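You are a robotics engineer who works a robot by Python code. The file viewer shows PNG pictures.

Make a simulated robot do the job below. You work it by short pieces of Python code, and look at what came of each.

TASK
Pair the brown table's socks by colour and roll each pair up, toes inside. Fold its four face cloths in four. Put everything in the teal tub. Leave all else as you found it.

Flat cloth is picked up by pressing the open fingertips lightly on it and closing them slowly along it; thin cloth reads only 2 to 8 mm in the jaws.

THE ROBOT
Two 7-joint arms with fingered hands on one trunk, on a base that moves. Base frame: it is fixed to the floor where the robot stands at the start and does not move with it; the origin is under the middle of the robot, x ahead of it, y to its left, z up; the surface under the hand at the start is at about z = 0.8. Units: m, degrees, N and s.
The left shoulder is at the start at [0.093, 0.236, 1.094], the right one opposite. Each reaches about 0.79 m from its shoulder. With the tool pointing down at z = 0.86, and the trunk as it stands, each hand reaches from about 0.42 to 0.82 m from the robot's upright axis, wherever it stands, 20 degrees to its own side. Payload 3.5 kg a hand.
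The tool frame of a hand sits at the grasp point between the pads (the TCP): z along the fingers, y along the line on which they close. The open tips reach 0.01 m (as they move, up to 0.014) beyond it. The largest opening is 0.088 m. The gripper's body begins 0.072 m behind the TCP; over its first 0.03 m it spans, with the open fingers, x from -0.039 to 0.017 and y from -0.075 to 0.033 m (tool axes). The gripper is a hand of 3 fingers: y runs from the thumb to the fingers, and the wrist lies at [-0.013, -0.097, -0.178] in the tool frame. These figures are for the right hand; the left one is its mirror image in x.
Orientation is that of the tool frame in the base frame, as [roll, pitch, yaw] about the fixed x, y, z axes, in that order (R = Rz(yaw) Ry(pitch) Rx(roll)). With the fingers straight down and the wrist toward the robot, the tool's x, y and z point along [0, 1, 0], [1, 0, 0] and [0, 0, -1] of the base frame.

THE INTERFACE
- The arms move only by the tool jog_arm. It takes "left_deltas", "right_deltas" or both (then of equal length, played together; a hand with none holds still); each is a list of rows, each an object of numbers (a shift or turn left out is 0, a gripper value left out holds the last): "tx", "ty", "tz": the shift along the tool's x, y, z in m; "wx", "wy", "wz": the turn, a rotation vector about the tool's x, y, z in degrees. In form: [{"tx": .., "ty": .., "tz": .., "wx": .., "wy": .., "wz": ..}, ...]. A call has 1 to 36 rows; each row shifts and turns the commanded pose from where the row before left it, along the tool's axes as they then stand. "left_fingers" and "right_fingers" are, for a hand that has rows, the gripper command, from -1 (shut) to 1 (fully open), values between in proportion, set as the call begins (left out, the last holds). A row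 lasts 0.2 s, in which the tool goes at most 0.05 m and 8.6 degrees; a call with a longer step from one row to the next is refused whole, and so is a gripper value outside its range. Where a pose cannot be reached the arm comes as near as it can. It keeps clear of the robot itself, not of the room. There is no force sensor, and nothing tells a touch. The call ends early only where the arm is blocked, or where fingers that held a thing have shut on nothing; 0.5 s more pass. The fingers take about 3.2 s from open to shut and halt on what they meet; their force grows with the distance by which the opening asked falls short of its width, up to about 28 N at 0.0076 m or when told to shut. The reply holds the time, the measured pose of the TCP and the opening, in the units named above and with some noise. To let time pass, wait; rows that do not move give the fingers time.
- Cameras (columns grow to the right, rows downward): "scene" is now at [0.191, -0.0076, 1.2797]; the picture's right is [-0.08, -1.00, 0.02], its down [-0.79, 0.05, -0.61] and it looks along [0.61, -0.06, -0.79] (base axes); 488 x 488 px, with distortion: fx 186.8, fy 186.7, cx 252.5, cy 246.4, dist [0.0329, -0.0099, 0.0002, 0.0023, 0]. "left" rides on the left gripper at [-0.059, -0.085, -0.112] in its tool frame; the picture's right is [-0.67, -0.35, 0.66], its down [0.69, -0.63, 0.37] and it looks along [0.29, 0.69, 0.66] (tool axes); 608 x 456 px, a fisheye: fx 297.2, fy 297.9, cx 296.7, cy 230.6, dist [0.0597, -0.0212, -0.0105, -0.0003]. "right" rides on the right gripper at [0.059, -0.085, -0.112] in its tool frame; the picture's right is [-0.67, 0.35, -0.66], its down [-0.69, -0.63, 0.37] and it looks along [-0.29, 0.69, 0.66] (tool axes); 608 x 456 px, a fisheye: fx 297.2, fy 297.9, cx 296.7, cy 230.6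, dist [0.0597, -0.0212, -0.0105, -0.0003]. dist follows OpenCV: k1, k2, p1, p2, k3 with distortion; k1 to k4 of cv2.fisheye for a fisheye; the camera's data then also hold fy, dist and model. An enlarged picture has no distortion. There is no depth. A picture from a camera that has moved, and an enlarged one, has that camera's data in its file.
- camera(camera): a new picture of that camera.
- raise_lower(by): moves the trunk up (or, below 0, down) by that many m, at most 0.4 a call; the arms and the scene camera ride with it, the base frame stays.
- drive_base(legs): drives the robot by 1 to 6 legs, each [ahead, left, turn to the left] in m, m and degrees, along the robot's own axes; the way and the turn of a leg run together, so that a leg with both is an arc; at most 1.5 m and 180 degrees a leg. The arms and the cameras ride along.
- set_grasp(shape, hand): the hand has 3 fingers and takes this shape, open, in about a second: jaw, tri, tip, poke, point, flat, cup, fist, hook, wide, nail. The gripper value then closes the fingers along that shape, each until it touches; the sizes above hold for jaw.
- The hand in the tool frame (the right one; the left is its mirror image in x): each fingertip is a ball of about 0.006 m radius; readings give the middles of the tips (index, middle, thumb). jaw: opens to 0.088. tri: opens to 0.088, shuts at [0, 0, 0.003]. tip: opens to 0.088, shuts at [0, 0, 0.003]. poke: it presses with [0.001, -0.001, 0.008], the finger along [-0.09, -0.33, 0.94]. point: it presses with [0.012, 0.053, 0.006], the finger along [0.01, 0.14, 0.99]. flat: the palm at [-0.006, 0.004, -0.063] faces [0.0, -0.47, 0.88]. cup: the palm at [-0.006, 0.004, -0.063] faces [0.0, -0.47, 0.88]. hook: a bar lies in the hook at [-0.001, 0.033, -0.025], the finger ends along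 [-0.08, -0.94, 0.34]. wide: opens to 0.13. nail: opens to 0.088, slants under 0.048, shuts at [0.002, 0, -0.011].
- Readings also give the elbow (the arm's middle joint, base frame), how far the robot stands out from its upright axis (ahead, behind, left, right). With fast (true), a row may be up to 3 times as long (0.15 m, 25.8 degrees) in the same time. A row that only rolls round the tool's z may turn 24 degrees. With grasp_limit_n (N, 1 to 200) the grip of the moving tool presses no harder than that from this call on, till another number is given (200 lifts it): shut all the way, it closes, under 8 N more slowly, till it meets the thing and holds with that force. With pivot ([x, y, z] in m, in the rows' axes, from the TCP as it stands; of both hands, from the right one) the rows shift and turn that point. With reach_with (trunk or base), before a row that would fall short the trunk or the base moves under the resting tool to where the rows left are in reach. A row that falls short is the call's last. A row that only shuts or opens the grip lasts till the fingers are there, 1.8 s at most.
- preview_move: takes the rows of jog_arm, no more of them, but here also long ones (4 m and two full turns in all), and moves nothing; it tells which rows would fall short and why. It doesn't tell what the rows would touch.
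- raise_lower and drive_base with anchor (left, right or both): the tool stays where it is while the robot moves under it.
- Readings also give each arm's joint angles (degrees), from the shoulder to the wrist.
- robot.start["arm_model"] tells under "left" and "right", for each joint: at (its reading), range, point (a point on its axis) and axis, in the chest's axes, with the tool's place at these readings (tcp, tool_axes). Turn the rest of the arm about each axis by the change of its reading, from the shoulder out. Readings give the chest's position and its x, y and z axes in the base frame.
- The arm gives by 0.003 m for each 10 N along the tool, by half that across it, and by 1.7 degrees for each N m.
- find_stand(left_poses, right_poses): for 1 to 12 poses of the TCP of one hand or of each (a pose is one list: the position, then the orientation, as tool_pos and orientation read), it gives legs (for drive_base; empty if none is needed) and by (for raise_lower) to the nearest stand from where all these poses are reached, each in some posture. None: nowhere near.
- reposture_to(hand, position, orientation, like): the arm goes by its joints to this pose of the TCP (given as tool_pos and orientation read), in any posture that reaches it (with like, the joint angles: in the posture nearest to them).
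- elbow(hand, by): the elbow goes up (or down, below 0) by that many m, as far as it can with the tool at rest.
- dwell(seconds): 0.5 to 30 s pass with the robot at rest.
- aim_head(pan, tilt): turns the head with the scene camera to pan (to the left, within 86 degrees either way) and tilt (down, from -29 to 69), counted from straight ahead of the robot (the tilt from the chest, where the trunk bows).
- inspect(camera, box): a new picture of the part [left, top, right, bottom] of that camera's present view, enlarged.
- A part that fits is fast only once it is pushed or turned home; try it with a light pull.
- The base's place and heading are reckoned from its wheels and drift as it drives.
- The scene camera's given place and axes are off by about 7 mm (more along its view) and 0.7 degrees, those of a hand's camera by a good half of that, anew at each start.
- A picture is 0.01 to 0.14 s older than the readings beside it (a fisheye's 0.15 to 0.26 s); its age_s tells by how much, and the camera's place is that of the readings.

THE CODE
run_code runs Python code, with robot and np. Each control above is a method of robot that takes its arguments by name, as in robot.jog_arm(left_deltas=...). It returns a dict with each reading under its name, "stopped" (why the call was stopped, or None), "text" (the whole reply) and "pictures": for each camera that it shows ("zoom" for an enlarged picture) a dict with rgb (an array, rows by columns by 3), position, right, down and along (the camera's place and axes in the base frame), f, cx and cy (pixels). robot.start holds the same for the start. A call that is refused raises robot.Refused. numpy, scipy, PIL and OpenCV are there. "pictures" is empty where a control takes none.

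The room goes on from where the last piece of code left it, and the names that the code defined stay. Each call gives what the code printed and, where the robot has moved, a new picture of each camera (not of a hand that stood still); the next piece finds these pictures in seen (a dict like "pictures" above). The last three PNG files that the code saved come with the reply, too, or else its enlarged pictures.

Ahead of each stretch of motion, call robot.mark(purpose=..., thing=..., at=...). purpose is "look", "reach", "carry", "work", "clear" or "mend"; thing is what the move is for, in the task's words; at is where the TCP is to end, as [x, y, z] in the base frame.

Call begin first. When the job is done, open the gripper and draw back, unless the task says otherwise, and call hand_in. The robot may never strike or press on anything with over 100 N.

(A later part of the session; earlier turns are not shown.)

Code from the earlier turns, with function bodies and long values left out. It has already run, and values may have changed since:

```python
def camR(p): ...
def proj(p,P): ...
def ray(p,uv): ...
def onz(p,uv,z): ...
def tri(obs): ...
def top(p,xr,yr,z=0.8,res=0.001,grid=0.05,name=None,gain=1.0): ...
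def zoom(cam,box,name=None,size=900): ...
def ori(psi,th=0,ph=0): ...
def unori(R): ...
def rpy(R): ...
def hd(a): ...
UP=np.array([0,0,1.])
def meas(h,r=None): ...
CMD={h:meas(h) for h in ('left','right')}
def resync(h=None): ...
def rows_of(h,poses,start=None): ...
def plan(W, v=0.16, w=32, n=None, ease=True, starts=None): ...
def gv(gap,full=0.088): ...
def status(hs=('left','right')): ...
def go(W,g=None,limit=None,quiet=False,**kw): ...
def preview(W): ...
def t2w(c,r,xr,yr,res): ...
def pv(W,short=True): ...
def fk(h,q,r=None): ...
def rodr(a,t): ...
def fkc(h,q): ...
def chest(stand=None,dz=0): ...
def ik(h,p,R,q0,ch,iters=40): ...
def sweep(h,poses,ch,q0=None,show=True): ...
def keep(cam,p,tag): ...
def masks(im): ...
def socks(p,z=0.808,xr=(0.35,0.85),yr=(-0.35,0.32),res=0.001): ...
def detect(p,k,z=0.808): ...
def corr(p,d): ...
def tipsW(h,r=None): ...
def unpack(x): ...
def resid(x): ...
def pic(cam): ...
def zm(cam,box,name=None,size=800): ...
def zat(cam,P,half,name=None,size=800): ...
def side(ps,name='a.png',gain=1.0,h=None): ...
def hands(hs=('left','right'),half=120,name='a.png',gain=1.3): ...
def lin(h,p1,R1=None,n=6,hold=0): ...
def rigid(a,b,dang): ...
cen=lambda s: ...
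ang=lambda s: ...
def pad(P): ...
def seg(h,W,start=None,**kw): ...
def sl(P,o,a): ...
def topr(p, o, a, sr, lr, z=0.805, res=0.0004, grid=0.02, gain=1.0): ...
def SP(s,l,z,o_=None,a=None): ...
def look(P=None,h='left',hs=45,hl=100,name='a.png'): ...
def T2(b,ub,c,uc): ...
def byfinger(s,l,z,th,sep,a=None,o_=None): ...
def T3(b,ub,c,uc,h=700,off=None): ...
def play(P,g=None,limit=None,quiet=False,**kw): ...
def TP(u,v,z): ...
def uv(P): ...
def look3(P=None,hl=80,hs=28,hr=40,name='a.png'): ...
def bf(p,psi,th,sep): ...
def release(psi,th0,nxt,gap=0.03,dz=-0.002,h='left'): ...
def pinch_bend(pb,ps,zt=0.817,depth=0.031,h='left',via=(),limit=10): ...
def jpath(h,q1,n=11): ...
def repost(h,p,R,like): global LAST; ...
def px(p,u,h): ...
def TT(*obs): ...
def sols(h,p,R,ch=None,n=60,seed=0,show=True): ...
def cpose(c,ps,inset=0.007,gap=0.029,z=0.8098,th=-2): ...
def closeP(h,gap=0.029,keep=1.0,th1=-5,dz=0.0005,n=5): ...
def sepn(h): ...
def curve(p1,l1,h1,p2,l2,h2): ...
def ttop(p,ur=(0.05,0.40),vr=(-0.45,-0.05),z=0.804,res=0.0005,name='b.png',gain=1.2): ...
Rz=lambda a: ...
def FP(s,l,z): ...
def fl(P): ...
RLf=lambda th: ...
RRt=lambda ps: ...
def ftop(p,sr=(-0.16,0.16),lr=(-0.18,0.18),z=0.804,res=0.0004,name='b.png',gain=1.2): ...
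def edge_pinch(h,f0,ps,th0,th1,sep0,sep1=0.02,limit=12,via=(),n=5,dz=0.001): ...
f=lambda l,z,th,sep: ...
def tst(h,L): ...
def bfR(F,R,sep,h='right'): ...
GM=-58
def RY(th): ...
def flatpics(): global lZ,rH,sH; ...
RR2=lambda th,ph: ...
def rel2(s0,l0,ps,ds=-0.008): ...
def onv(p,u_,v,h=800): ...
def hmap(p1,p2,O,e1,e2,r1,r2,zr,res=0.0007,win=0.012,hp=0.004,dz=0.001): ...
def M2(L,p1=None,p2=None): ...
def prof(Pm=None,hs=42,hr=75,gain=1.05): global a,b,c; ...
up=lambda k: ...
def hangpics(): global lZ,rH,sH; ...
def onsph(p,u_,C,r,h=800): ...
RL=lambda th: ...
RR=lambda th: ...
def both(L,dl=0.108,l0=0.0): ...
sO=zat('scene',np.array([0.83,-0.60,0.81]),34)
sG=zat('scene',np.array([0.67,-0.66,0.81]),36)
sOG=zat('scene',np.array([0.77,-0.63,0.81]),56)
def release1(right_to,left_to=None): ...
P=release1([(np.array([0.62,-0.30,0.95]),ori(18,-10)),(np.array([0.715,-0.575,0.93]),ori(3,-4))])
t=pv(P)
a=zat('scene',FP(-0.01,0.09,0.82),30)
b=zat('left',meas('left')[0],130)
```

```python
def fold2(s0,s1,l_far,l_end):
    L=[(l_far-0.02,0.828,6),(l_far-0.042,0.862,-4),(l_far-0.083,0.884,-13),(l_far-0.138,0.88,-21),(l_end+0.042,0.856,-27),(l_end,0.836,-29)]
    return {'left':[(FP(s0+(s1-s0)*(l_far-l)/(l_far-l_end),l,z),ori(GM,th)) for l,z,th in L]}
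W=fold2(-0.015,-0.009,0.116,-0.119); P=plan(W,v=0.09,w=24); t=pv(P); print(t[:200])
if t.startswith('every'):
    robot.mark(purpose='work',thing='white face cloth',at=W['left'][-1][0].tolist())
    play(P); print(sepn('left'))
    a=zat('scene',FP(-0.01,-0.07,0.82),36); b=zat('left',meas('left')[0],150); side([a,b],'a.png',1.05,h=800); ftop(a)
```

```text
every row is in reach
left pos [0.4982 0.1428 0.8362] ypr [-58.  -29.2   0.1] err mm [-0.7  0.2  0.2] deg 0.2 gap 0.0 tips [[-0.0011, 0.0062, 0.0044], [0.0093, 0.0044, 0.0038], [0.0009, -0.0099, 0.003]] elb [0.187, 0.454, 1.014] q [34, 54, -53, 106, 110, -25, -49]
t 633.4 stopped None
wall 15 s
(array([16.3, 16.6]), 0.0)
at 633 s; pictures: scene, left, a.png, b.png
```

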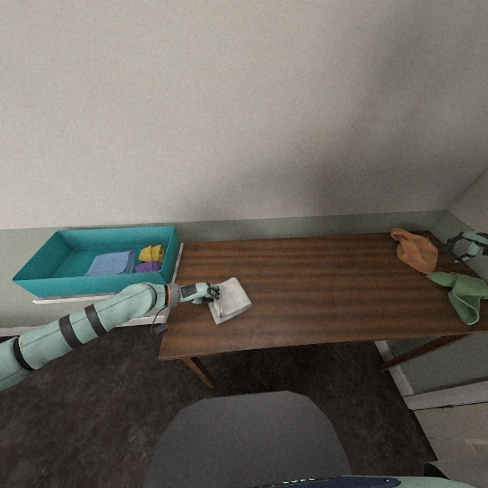

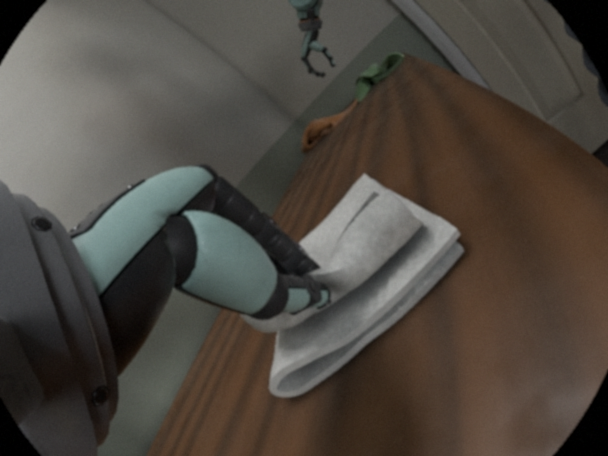

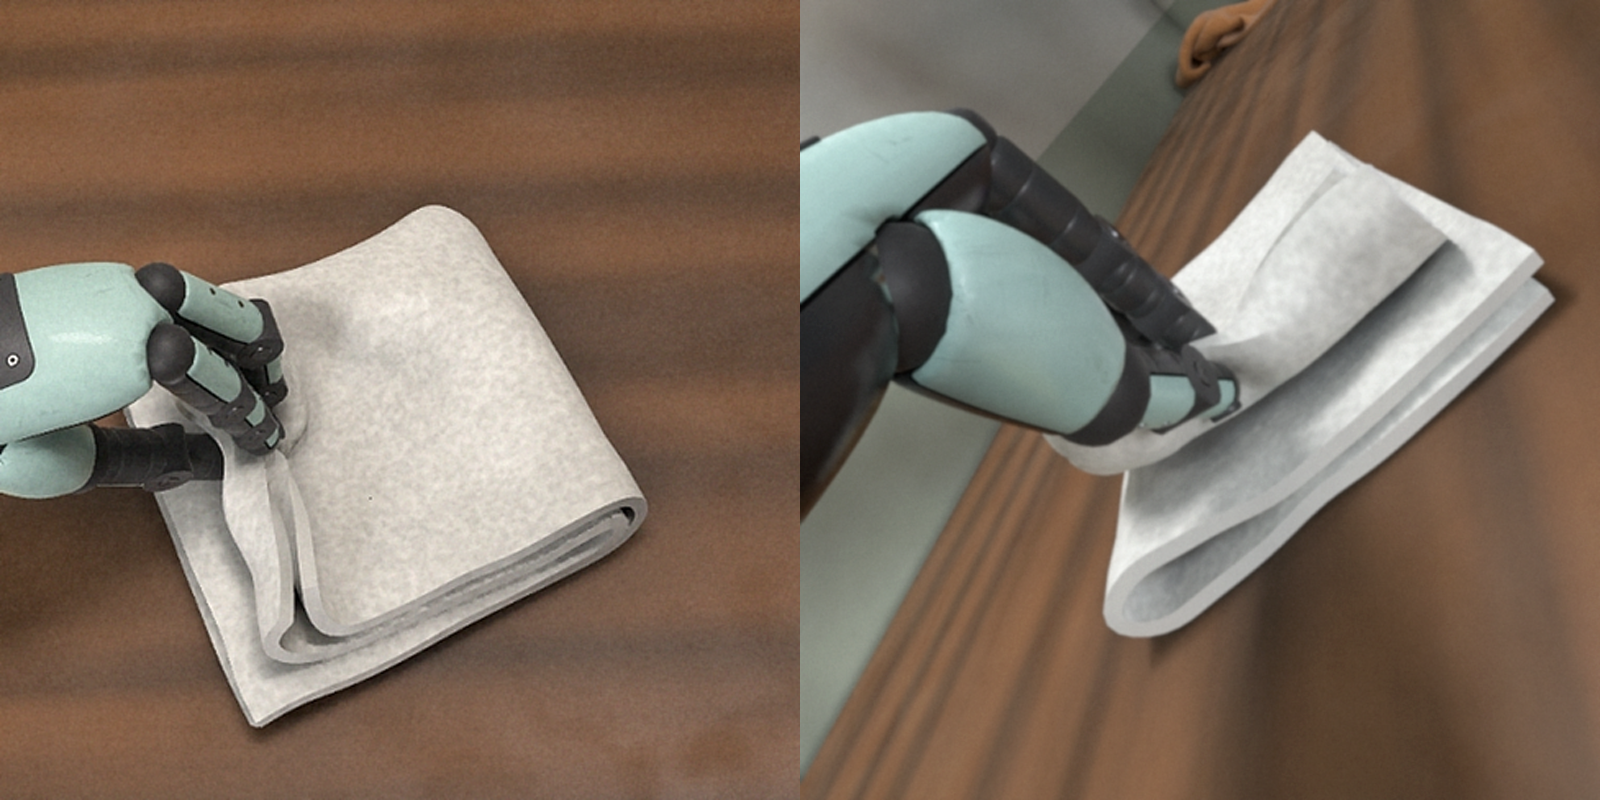

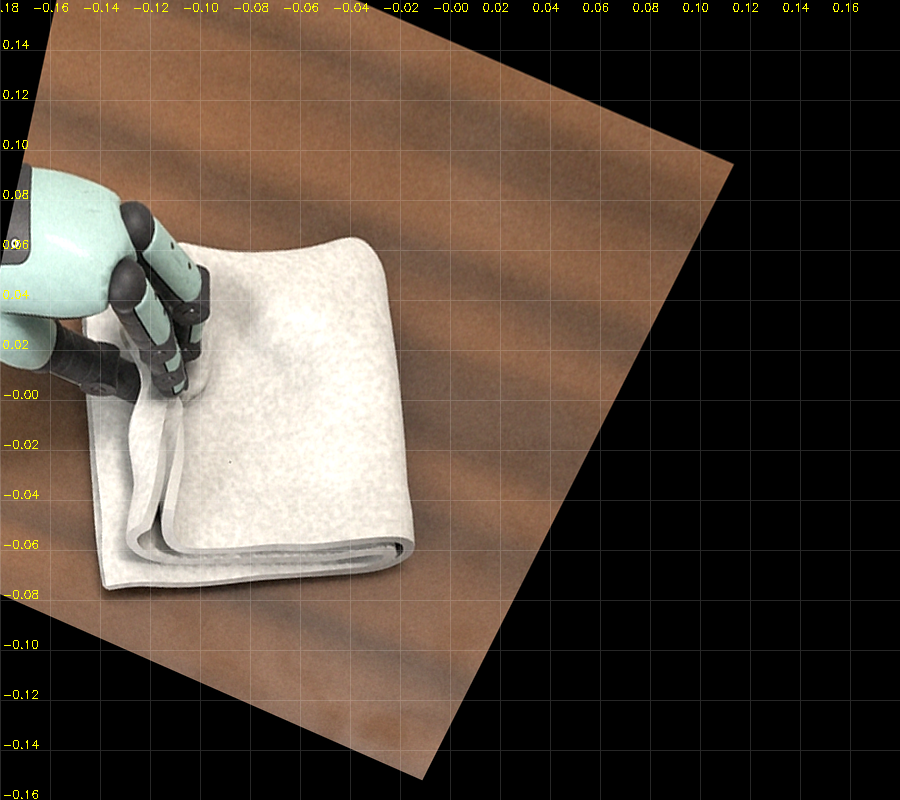

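```python
def rel2(s0,l0,ps,ds=-0.006,pre=(),dz=0.002):
    f=lambda dl,z,th,sep,k=0:bf(FP(s0+k*ds,l0+dl,z),ps,th,sep)
    if pre: play({'left':list(pre)},quiet=True)
    P=[f(0.006,0.835,-27,0.018),f(0.007,0.833,-24,0.024),f(0.008,0.831+dz/2,-20,0.03,0.3),f(0.007,0.829+dz,-17,0.034,0.6),f(0.001,0.827+dz,-15,0.036,1)]
    P+=seg('left',[f(-0.022,0.825+dz,-14,0.036,1),f(-0.045,0.825+dz,-14,0.036,1),f(-0.05,0.855,-10,0.036,1),f(-0.035,0.895,-6,0.036,0.5)],start=P[-1],v=0.07)
    return play({'left':P},g={'left':gv(0.024)})
robot.mark(purpose='clear',thing='white face cloth',at=FP(-0.016,-0.18,0.90).tolist())
rel2(-0.013,-0.127,GM,pre=lin('left',FP(-0.013,-0.127,0.836),n=2))
a=zat('scene',FP(-0.01,-0.09,0.82),36); b=zat('left',FP(-0.01,-0.1,0.81),130); side([a,b],'a.png',1.05,h=800); ftop(a,lr=(-0.24,0.06),sr=(-0.13,0.12),res=0.0003,gain=1.05)
```

```text
left pos [0.4608 0.1903 0.8956] ypr [-57.8  -6.2  -0.2] err mm [ 0.3 -0.5 -0.5] deg 0.3 gap 0.0213 tips [[-0.0046, 0.0171, 0.0035], [0.0088, 0.0181, 0.0038], [0.0001, -0.0183, 0.0029]] elb [0.212, 0.493, 1.134] q [56, 72, -67, 122, 92, -40, -2]
t 637.8 stopped None
wall 8 s
at 638 s; pictures: scene, left, a.png, b.png
```

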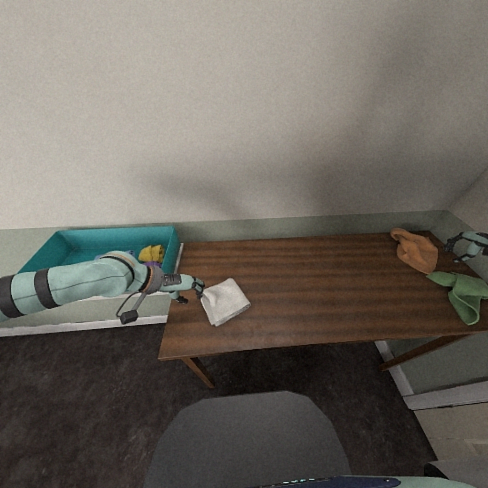

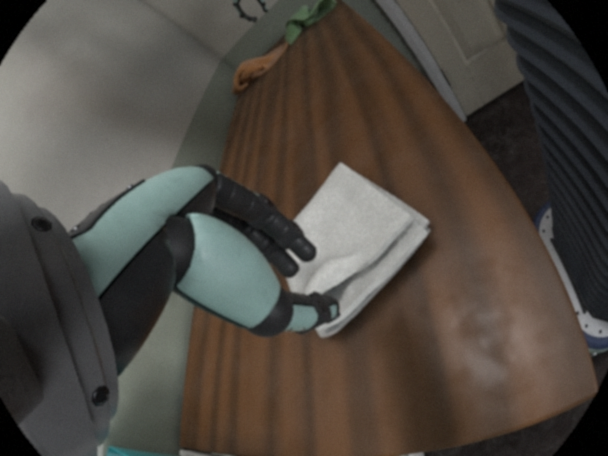

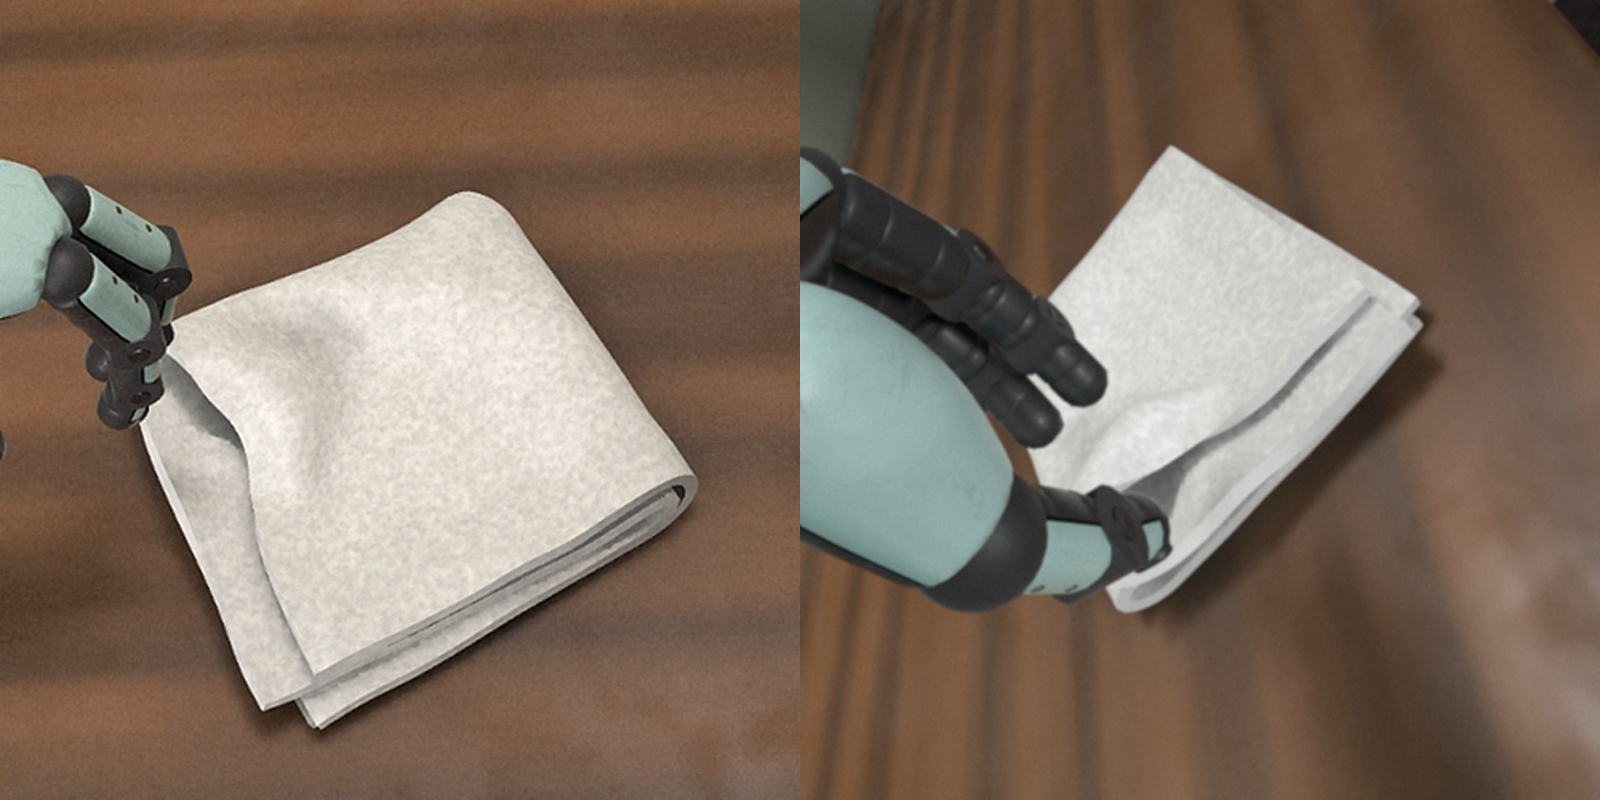

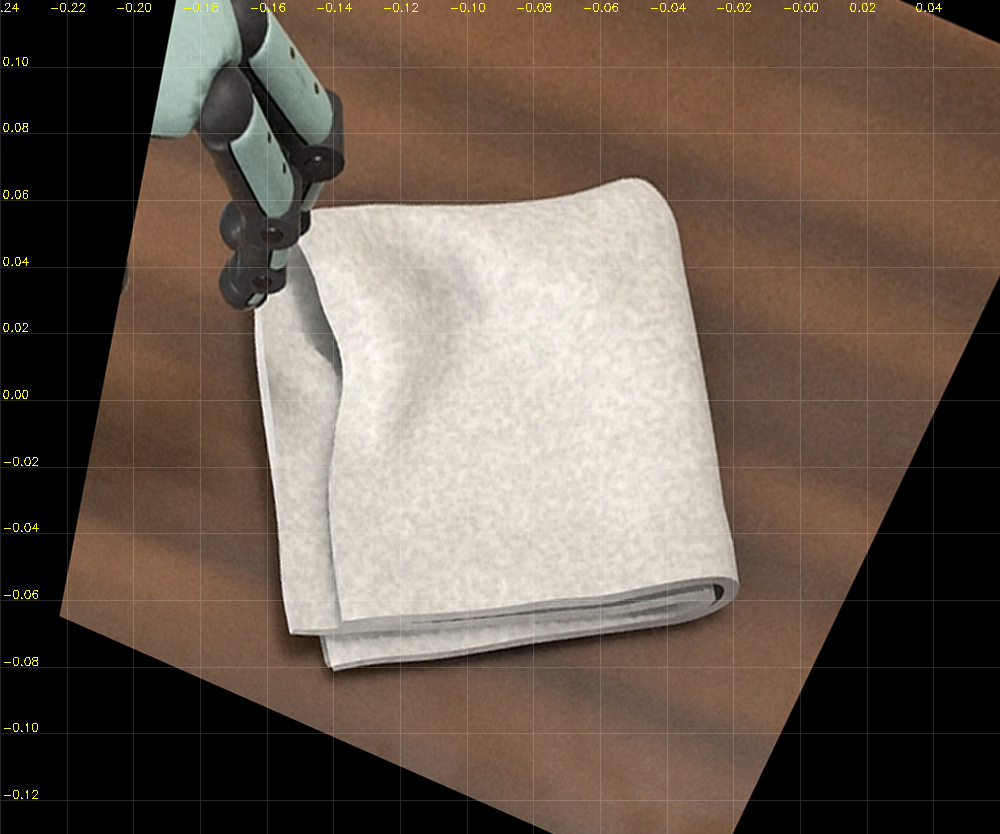

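```python
ps=GM+9.5; f0=FP(-0.004,-0.0325,0.807)+0.009*hd(ps)
p,R=bf(f0,ps,22,0.043)
W={'left':[(FP(-0.008,-0.085,0.885),ori(-52,12)),(p+UP*0.02,R),(p,R),bf(f0-0.016*hd(ps),ps,31,0.027)]}
t=pv(W); print(t[:200])
if t.startswith('every'):
    robot.mark(purpose='reach',thing='white face cloth',at=p.tolist())
    edge_pinch('left',f0,ps,22,31,0.043,sep1=0.027,via=[W['left'][0]],limit=9,dz=0.002,n=6)
    a=zat('scene',FP(-0.02,-0.07,0.82),32); b=zat('left',meas('left')[0],150); side([a,b],'a.png',1.05,h=800)
```

```text
every row is in reach
down [ 0.0001 -0.0007  0.0001] [[0.5508, 0.0611, 0.8059], [0.5625, 0.0701, 0.8069], [0.5276, 0.095, 0.8233]]
left pos [0.5374 0.0846 0.8185] ypr [-48.4  30.8   0.2] err mm [-0.3  0.  -0. ] deg 0.3 gap 0.0 tips [[-0.0051, 0.0031, 0.0035], [0.0098, 0.0031, 0.0044], [0.0015, -0.0152, 0.0038]] elb [0.385, 0.308, 1.111] q [80, 26, -85, 80, 100, -79, 34]
t 642.9 stopped None
wall 8 s
(array([19.5, 20.1]), 0.0)
at 643 s; pictures: scene, left, a.png
```

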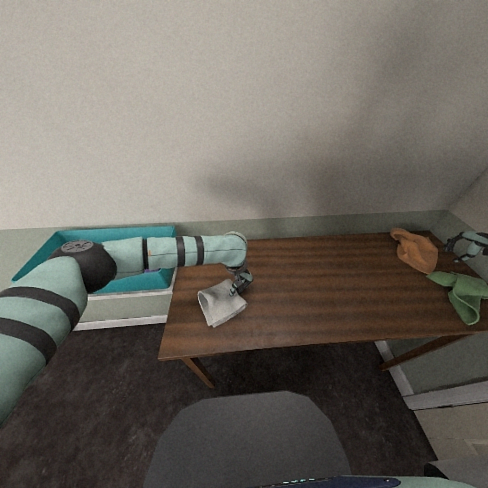

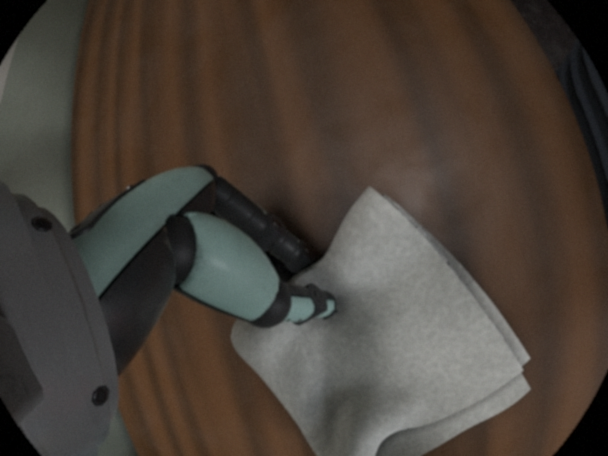

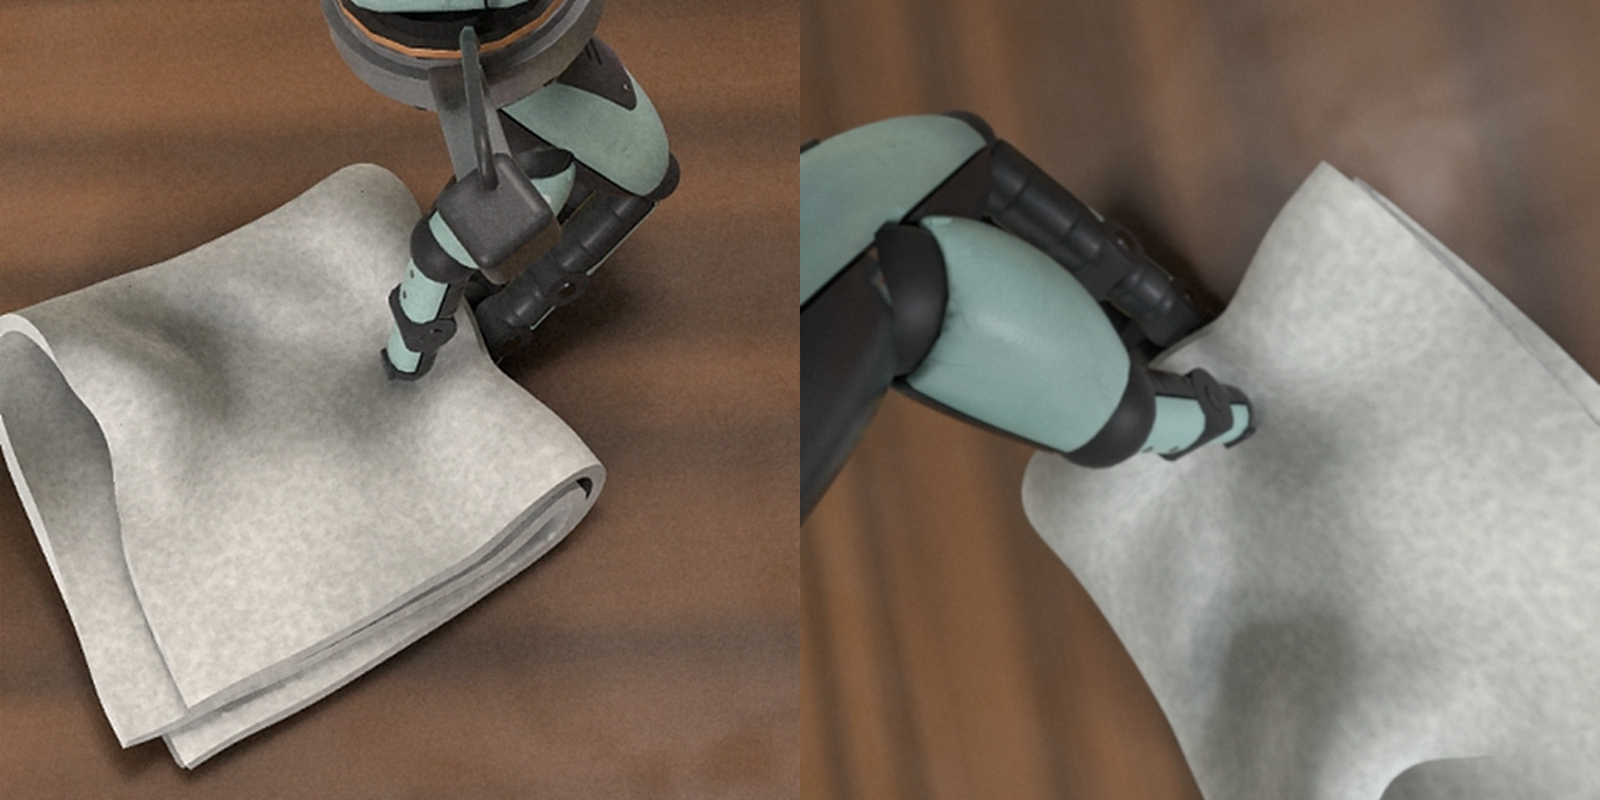

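```python
p0=CMD['left'][0]
W={'left':[(p0+UP*0.04-0.008*hd(ps),ori(ps,29)),(p0+UP*0.125-0.04*hd(ps),ori(ps+4,25)),(TP(0.215,-0.09,1.045),ori(-20,22)),(TP(0.27,0.10,1.06),ori(8,22)),(TP(0.283,0.22,1.045),ori(16,23)),(TP(0.275,0.232,0.985),ori(16,24))]}
P=plan(W,v=[0.07,0.1,0.14,0.16,0.13,0.08],w=26); t=pv(P); print(len(P['left']),t[:200])
if t.startswith('every'):
    robot.mark(purpose='carry',thing='white face cloth',at=TP(0.355,0.232,0.862).tolist())
    play(P); print(sepn('left'))
```

```text
29 every row is in reach
left pos [0.5408 0.5457 0.984 ] ypr [15.9 23.8  0. ] err mm [-1.   0.8 -1. ] deg 0.2 gap 0.0 tips [[-0.0051, 0.0016, 0.0028], [0.0098, 0.0031, 0.0044], [0.005, -0.0146, 0.0028]] elb [0.24, 0.484, 1.215] q [81, 75, -78, 63, 123, -84, 32]
t 649.2 stopped None
wall 24 s
(array([19.1, 18.4]), 0.0)
at 649 s; pictures: scene, left
```

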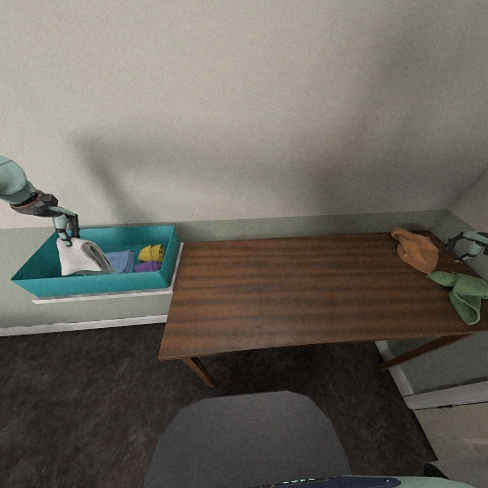

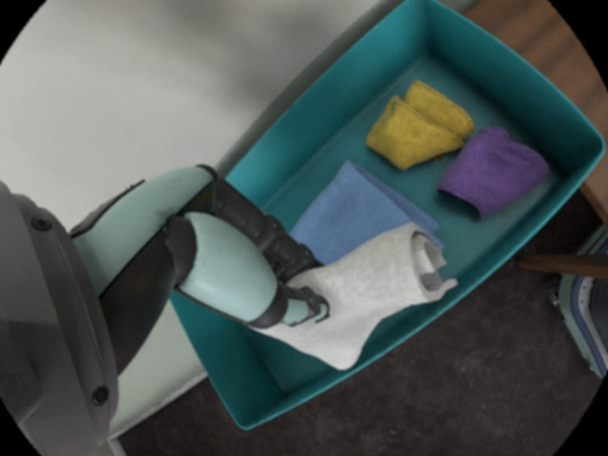

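```python
a=zat('scene',TP(0.27,0.22,0.92),42); b=zat('left',TP(0.27,0.22,0.9),130); side([a,b],'a.png',1.05,h=800); print(sepn('left'))
```

```text
(array([19.1, 18.4]), 0.0)
at 650 s; pictures: a.png
```

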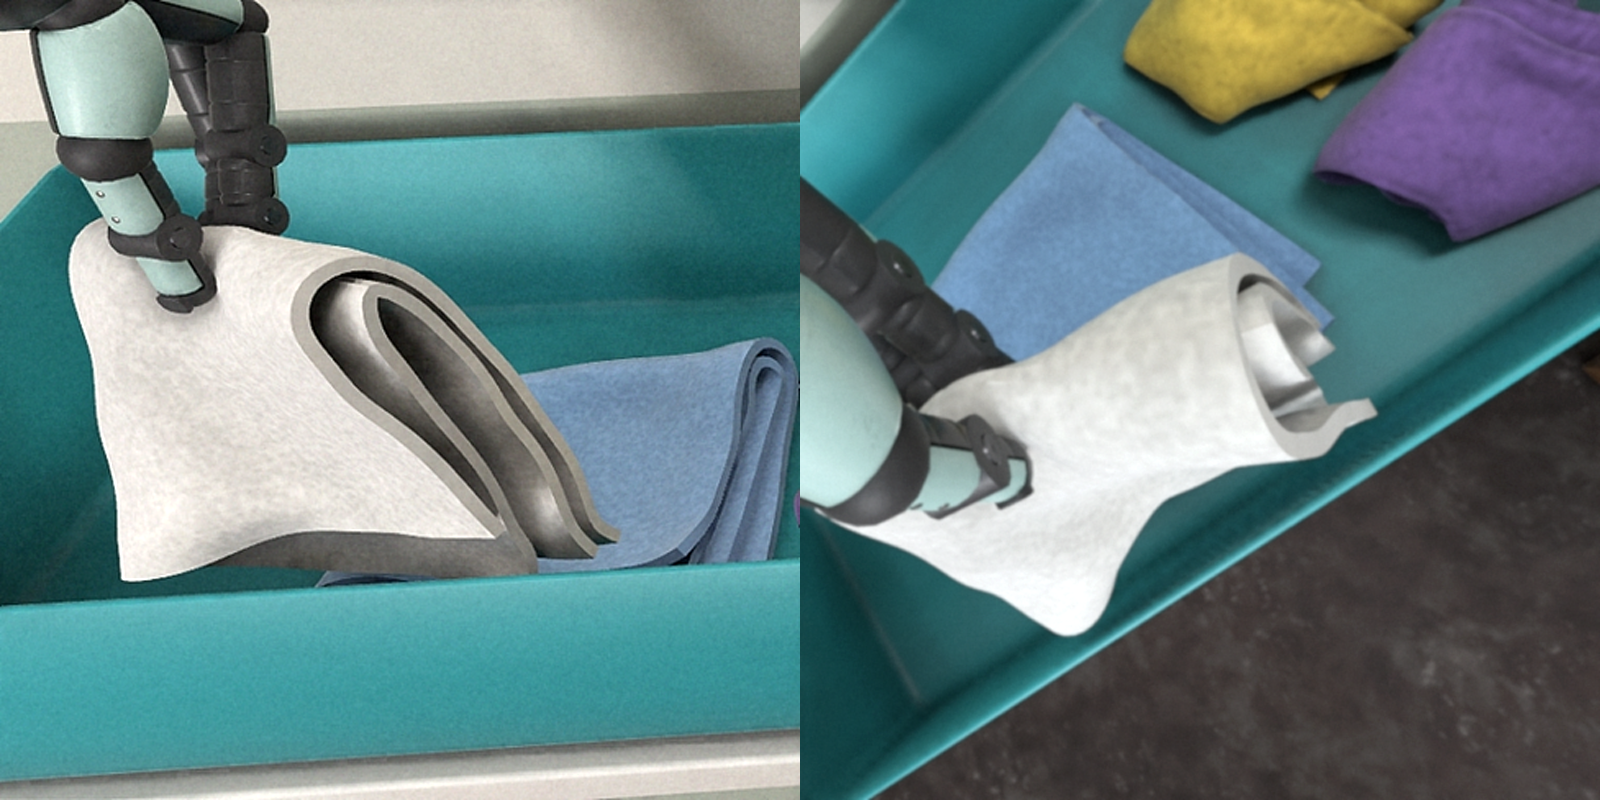

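```python
M2([('c1',(498,536),(520,455)),('c2',(535,575),(577,412)),('c3',(595,556),(524,398)),('c4',(618,540),(533,350)),('spR',(350,258),(432,255)),('tl',(122,580),(270,635))])
print(uv(meas('left')[0]))
a2=zat('scene',TP(0.24,0.18,0.89),16); b2=zat('left',TP(0.24,0.18,0.9),45); side([a2,b2],'a.png',1.0,h=800)
```

```text
c1 [[0.226 0.19 ]] 0.901 0.0073
c2 [[0.222 0.177]] 0.889 0.0012
c3 [[0.237 0.18 ]] 0.872 0.0085
c4 [[0.244 0.171]] 0.873 0.005
spR [[0.259 0.179]] 1.002 0.0039
tl [[0.218 0.287]] 0.905 0.0007
[[0.274 0.233]]
at 650 s; pictures: a.png
```

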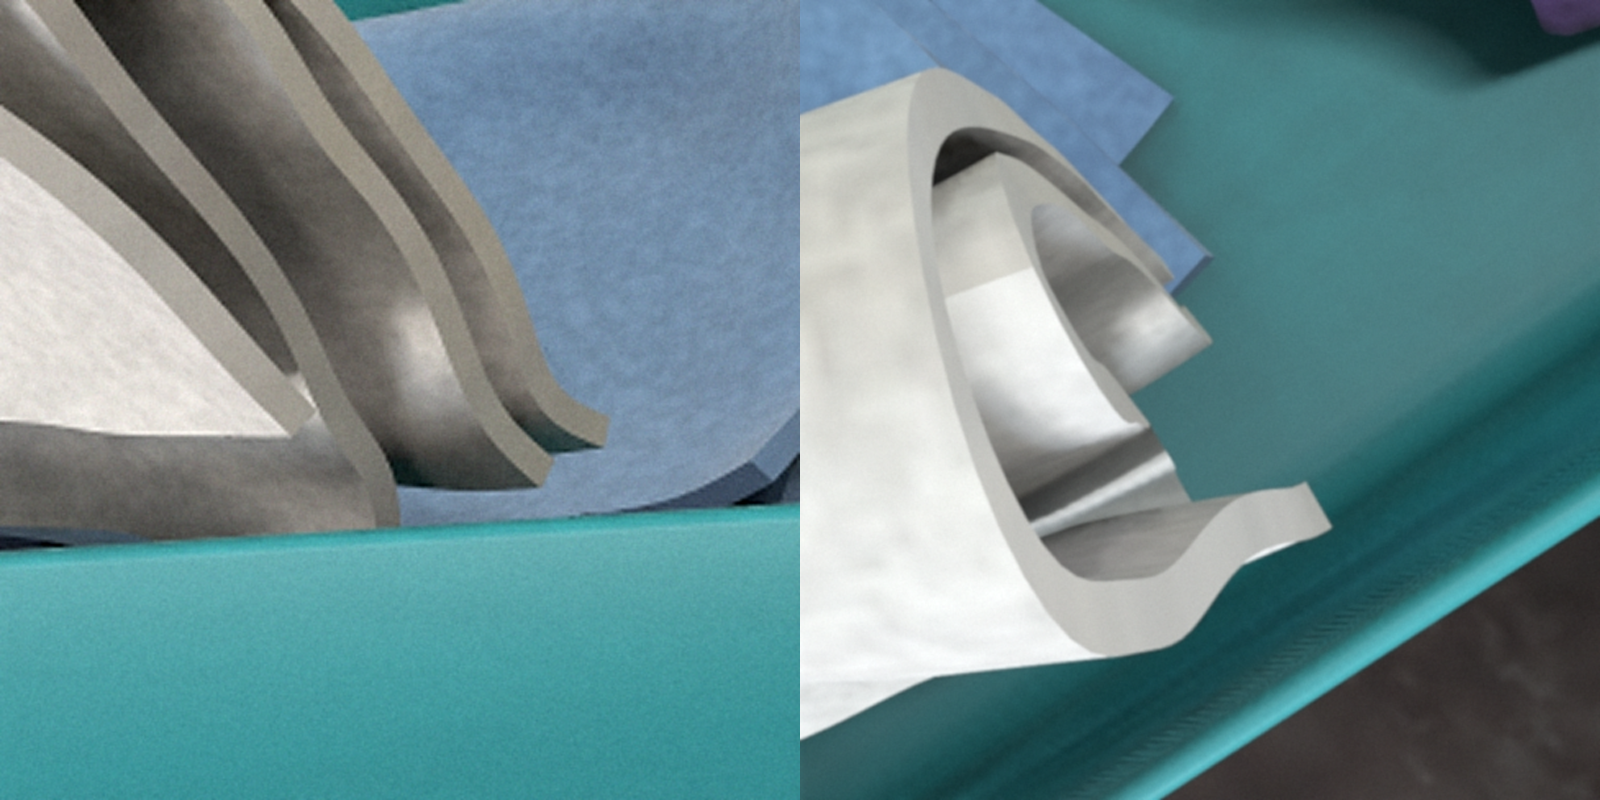

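```python
M2([('c1',(295,435),(531,527)),('c3',(545,485),(412,343))],a2,b2)
print('c4',[onv(a2,(605,447),v) for v in (0.17,0.18,0.19)]); print('c2',[onv(a2,(385,525),v) for v in (0.17,0.18,0.19)])
M2([('spR',(345,262),(430,275))])
sp=zat('left',TP(0.28,0.25,0.96),150); side([sp],'b.png',0.95,h=700)
```

```text
c1 [[0.223 0.177]] 0.909 0.0005
c3 [[0.241 0.174]] 0.872 0.0008
c4 [([0.249, 0.17], np.float64(0.869)), ([0.259, 0.18], np.float64(0.857)), ([0.269, 0.19], np.float64(0.844))]
c2 [([0.217, 0.17], np.float64(0.897)), ([0.226, 0.18], np.float64(0.885)), ([0.235, 0.19], np.float64(0.874))]
spR [[0.257 0.181]] 1.001 0.0031
at 650 s; pictures: b.png
```

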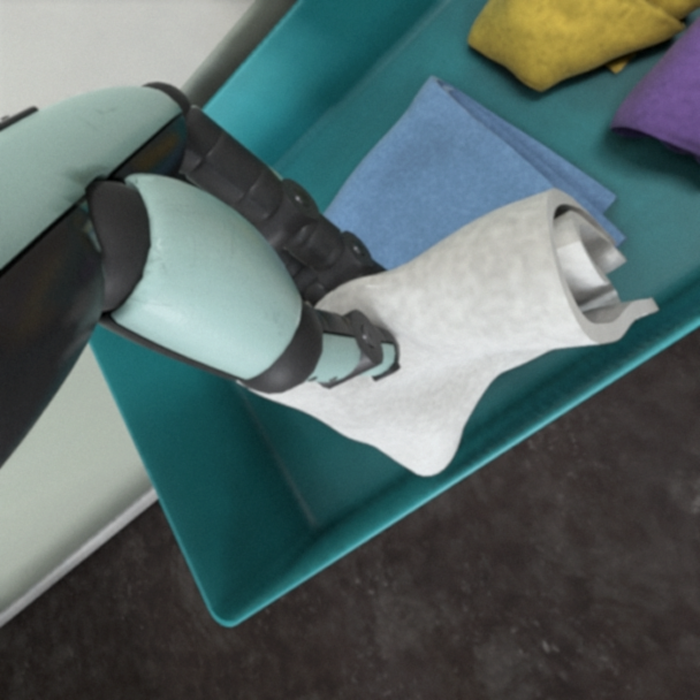

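```python
W={'left':[(TP(0.274,0.231,0.968),ori(27,25)),(TP(0.272,0.231,0.954),ori(29,26)),(TP(0.291,0.231,0.943),ori(29,26)),(TP(0.311,0.231,0.932),ori(29,26))]}
t=pv(W); print(t[:200])
if t.startswith('every'):
    go(W,v=0.05,w=18); print(sepn('left'))
    a=zat('scene',TP(0.29,0.22,0.88),36); b=zat('left',TP(0.28,0.21,0.87),110); side([a,b],'a.png',1.05,h=800)
    a2=zat('scene',TP(0.275,0.18,0.86),16); side([a2],'b.png',1.15,h=700)
```

```text
every row is in reach
left pos [0.5766 0.5524 0.9315] ypr [29.  25.9  0.1] err mm [-0.5  0.4 -0.5] deg 0.1 gap 0.0 tips [[-0.0051, 0.0016, 0.0028], [0.0098, 0.0031, 0.0044], [0.005, -0.0146, 0.0028]] elb [0.296, 0.451, 1.177] q [79, 61, -79, 42, 121, -83, 37]
t 652.6 stopped None
wall 15 s
(array([19.1, 18.4]), 0.0)
at 654 s; pictures: scene, left, a.png, b.png
```

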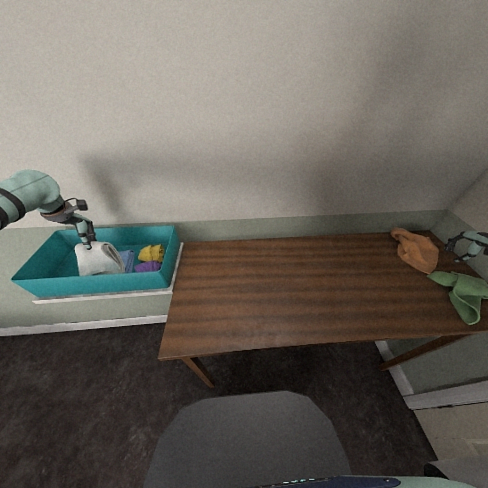

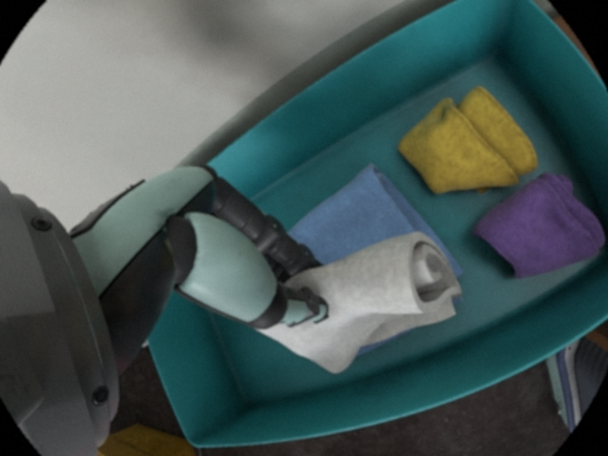

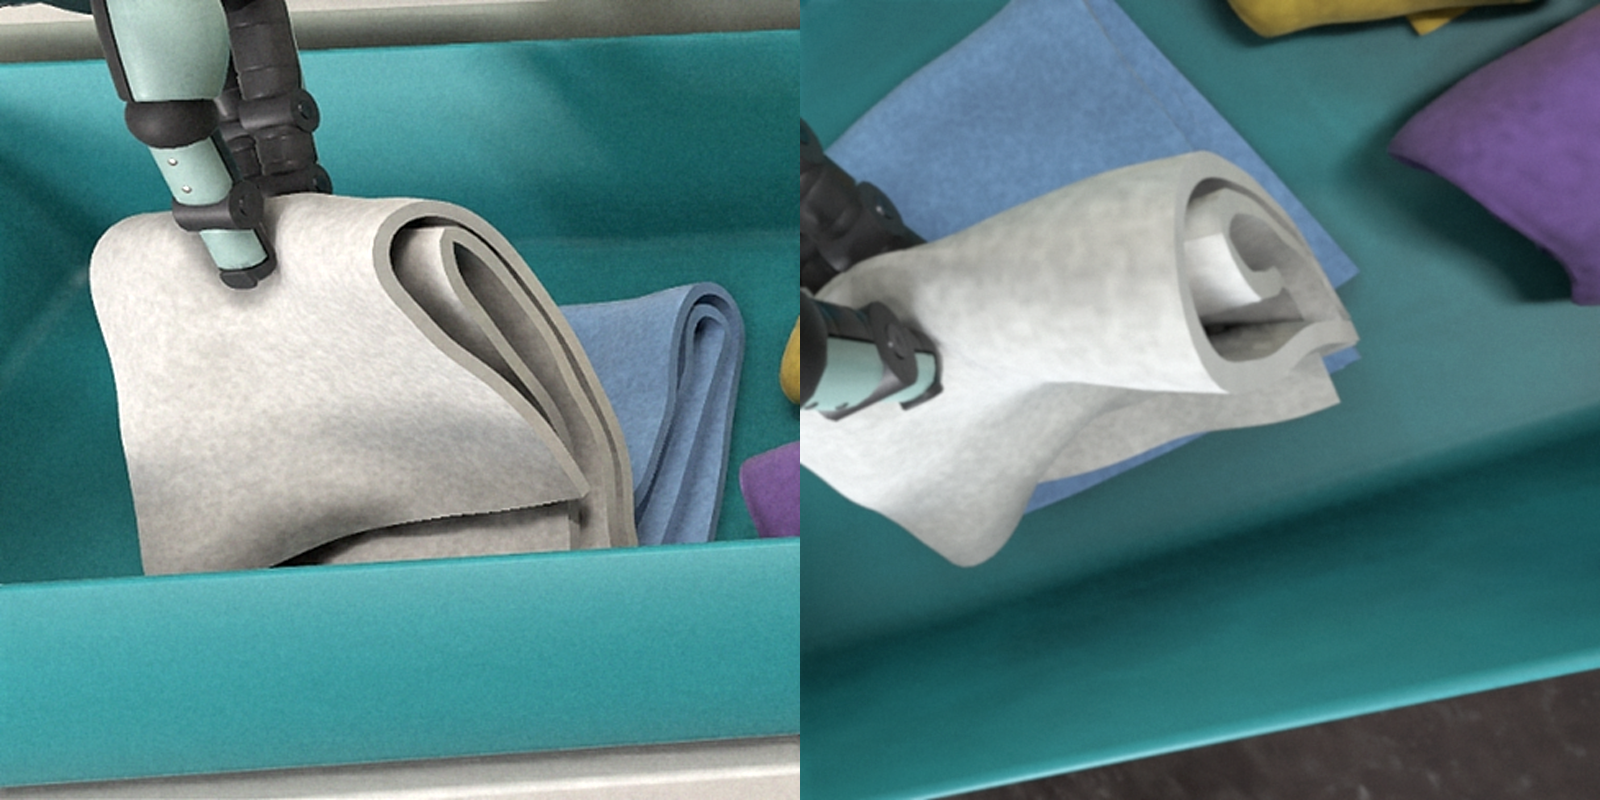

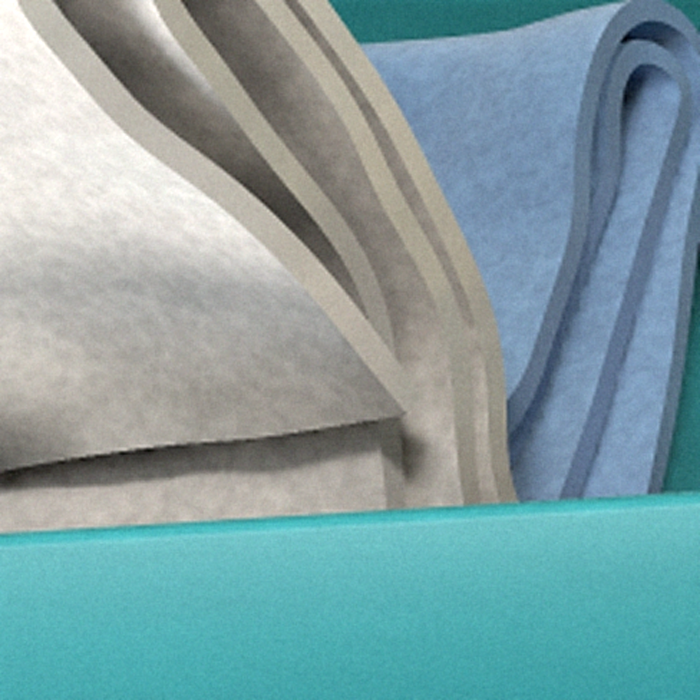

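```python
M2([('c1',(584,495),(556,342))])
b2=zat('left',TP(0.26,0.19,0.85),45); side([b2],'b.png',1.05,h=800)
for nm,u2,z in [('e1',(539,402),0.835),('e1',(539,402),0.845),('tl',(162,566),0.855)]: print(nm,uv(onz(b,px(b,[u2],800),z)))
```

```text
c1 [[0.262 0.166]] 0.863 0.0014
e1 [[0.245 0.176]]
e1 [[0.247 0.176]]
tl [[0.24  0.278]]
at 654 s; pictures: b.png
```

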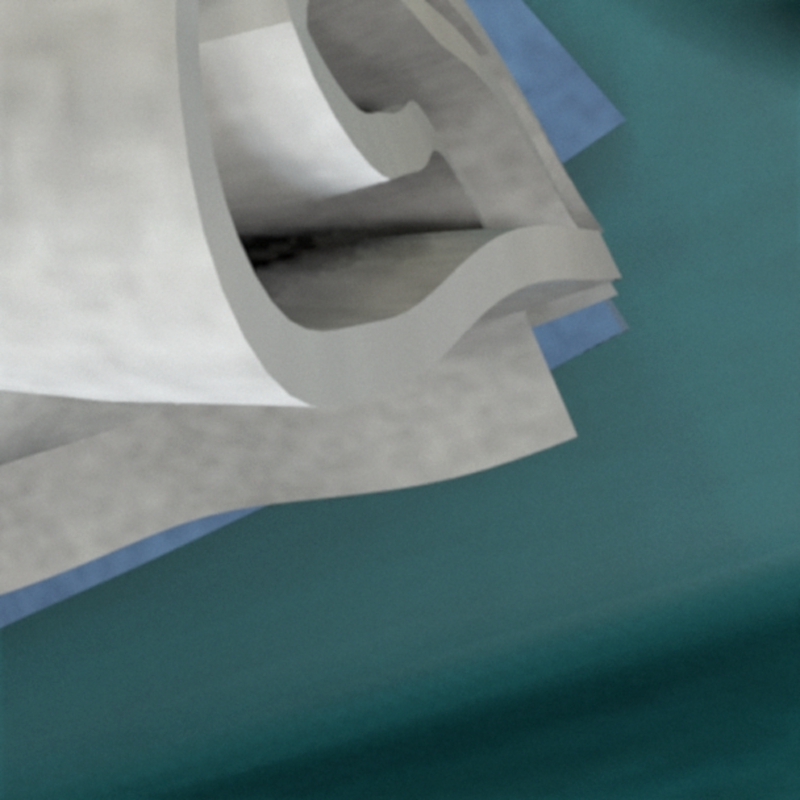

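```python
W={'left':[(TP(0.325,0.231,0.913),ori(29,23)),(TP(0.340,0.231,0.888),ori(29,18)),(TP(0.348,0.231,0.863),ori(29,13))]}
t=pv(W); print(t[:200])
if t.startswith('every'):
    go(W,v=0.055,w=18); print(sepn('left'))
    a=zat('scene',TP(0.31,0.22,0.86),34); b=zat('left',TP(0.30,0.21,0.85),140); side([a,b],'a.png',1.05,h=800)
    T=tipsW('left'); print(uv(T),T[:,2].round(4))
```

```text
every row is in reach
left pos [0.613  0.5607 0.8631] ypr [28.9 13.4 -0.2] err mm [-0.1  0.3  0.1] deg 0.5 gap 0.0 tips [[-0.0051, 0.0016, 0.0028], [0.0094, 0.0048, 0.0052], [0.0061, -0.0146, 0.0031]] elb [0.302, 0.441, 1.142] q [73, 56, -83, 39, 111, -57, 31]
t 656.0 stopped None
wall 12 s
(array([19.7, 19.8]), 0.0)
[[0.35  0.227]
 [0.349 0.241]
 [0.332 0.233]] [0.86   0.8569 0.8634]
at 656 s; pictures: scene, left, a.png
```

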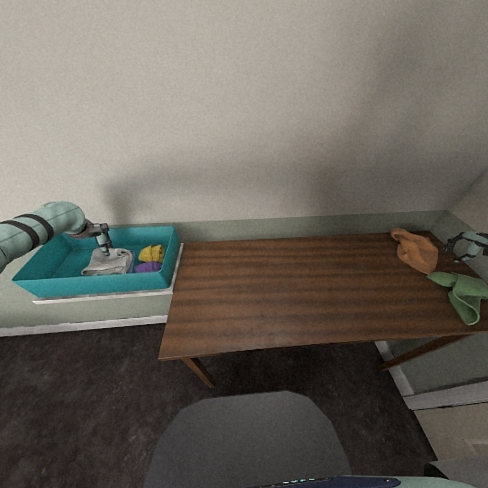

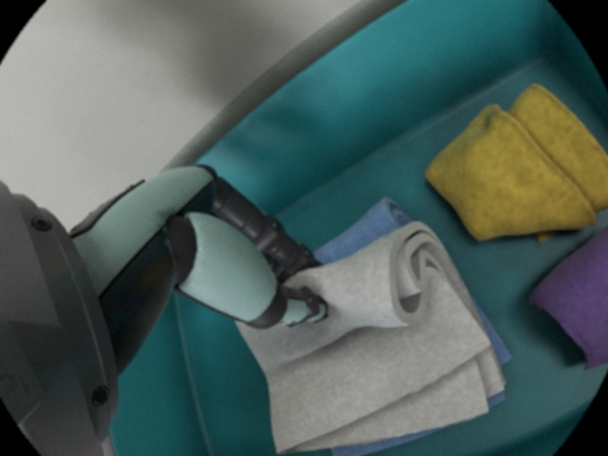

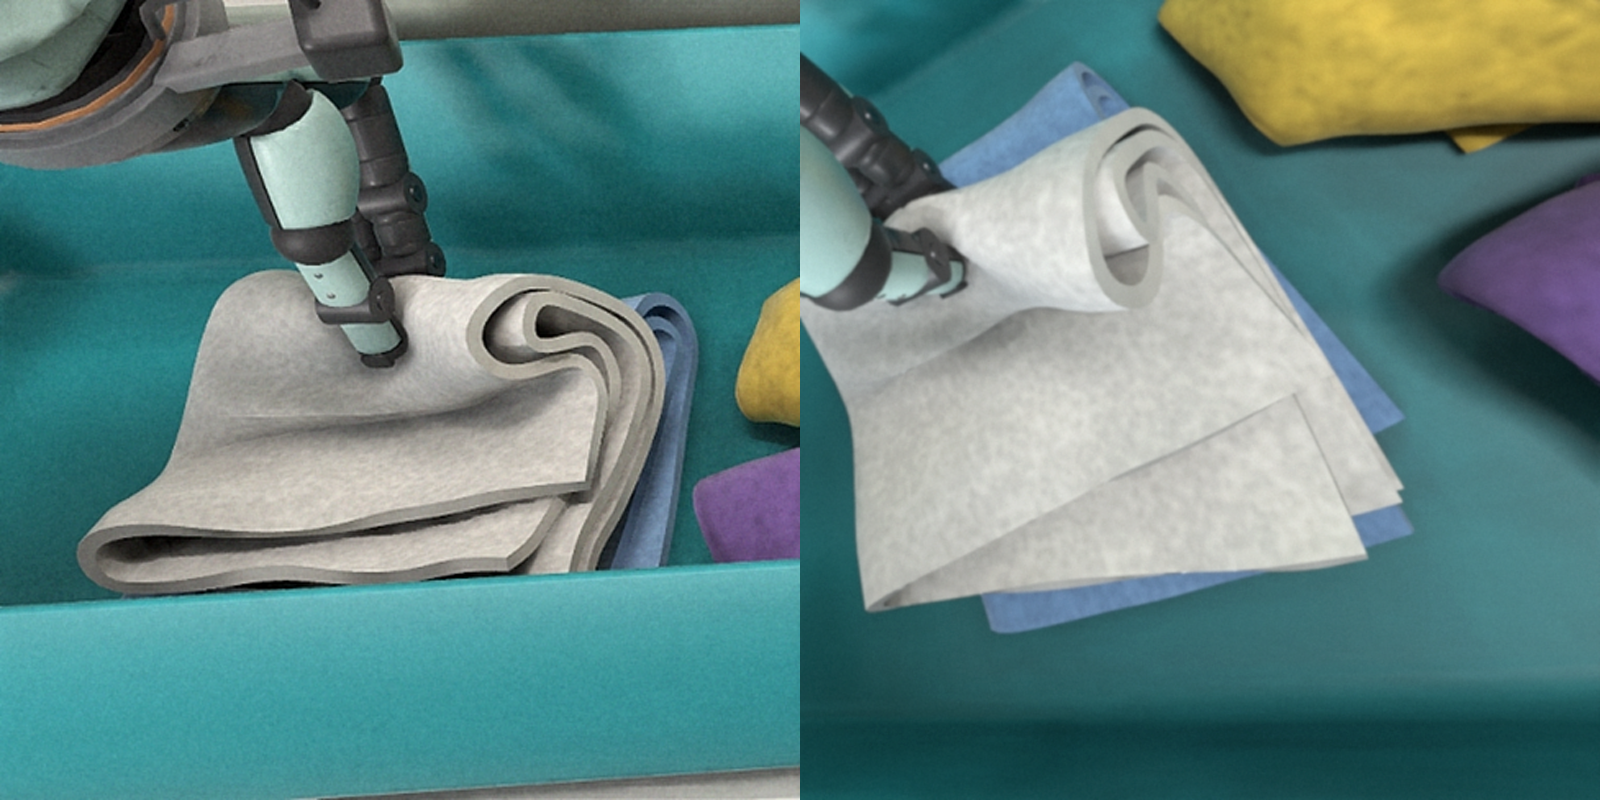

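```python
M2([('c1',(588,483),(497,394)),('c2',(508,560),(566,555)),('tl',(82,560),(68,608)),('apex',(472,335),(318,305)),('topR',(545,280),(330,112))])
for nm,u2,z in [('c3',(599,503),0.835),('c4',(603,490),0.831)]: print(nm,uv(onz(b,px(b,[u2],800),z)))
```

```text
c1 [[0.286 0.169]] 0.847 0.0042
c2 [[0.258 0.175]] 0.851 0.0004
tl [[0.262 0.287]] 0.858 0.0005
apex [[0.31  0.187]] 0.889 0.0013
topR [[0.338 0.174]] 0.886 0.0038
c3 [[0.26  0.166]]
c4 [[0.261 0.164]]
at 656 s; pictures: none, as the robot has not moved
```

```python
robot.mark(purpose='clear',thing='white face cloth',at=TP(0.33,0.22,0.97).tolist())
p0,Ra=CMD['left']
P=lin('left',p0+0.007*hd(20)+0.001*UP,ori(31,7),n=6,hold=1)
print(pv({'left':P})[:100])
play({'left':P},g={'left':gv(0.046)})
a=zat('scene',TP(0.32,0.22,0.86),34); b=zat('left',TP(0.31,0.21,0.85),140); side([a,b],'a.png',1.05,h=800)
T=tipsW('left'); print(uv(T),T[:,2].round(4))
```

```text
every row is in reach
left pos [0.6194 0.5632 0.8633] ypr [31.   6.9 -0.1] err mm [-0.3  0.4 -0.7] deg 0.1 gap 0.0451 tips [[-0.0041, 0.029, 0.0032], [0.0092, 0.0288, 0.0021], [0.0004, -0.0308, 0.0019]] elb [0.287, 0.454, 1.15] q [73, 60, -86, 48, 101, -48, 41]
t 657.5 stopped None
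wall 9 s
[[0.383 0.237]
 [0.379 0.25 ]
 [0.325 0.223]] [0.8566 0.8577 0.8651]
at 657 s; pictures: scene, left, a.png
```

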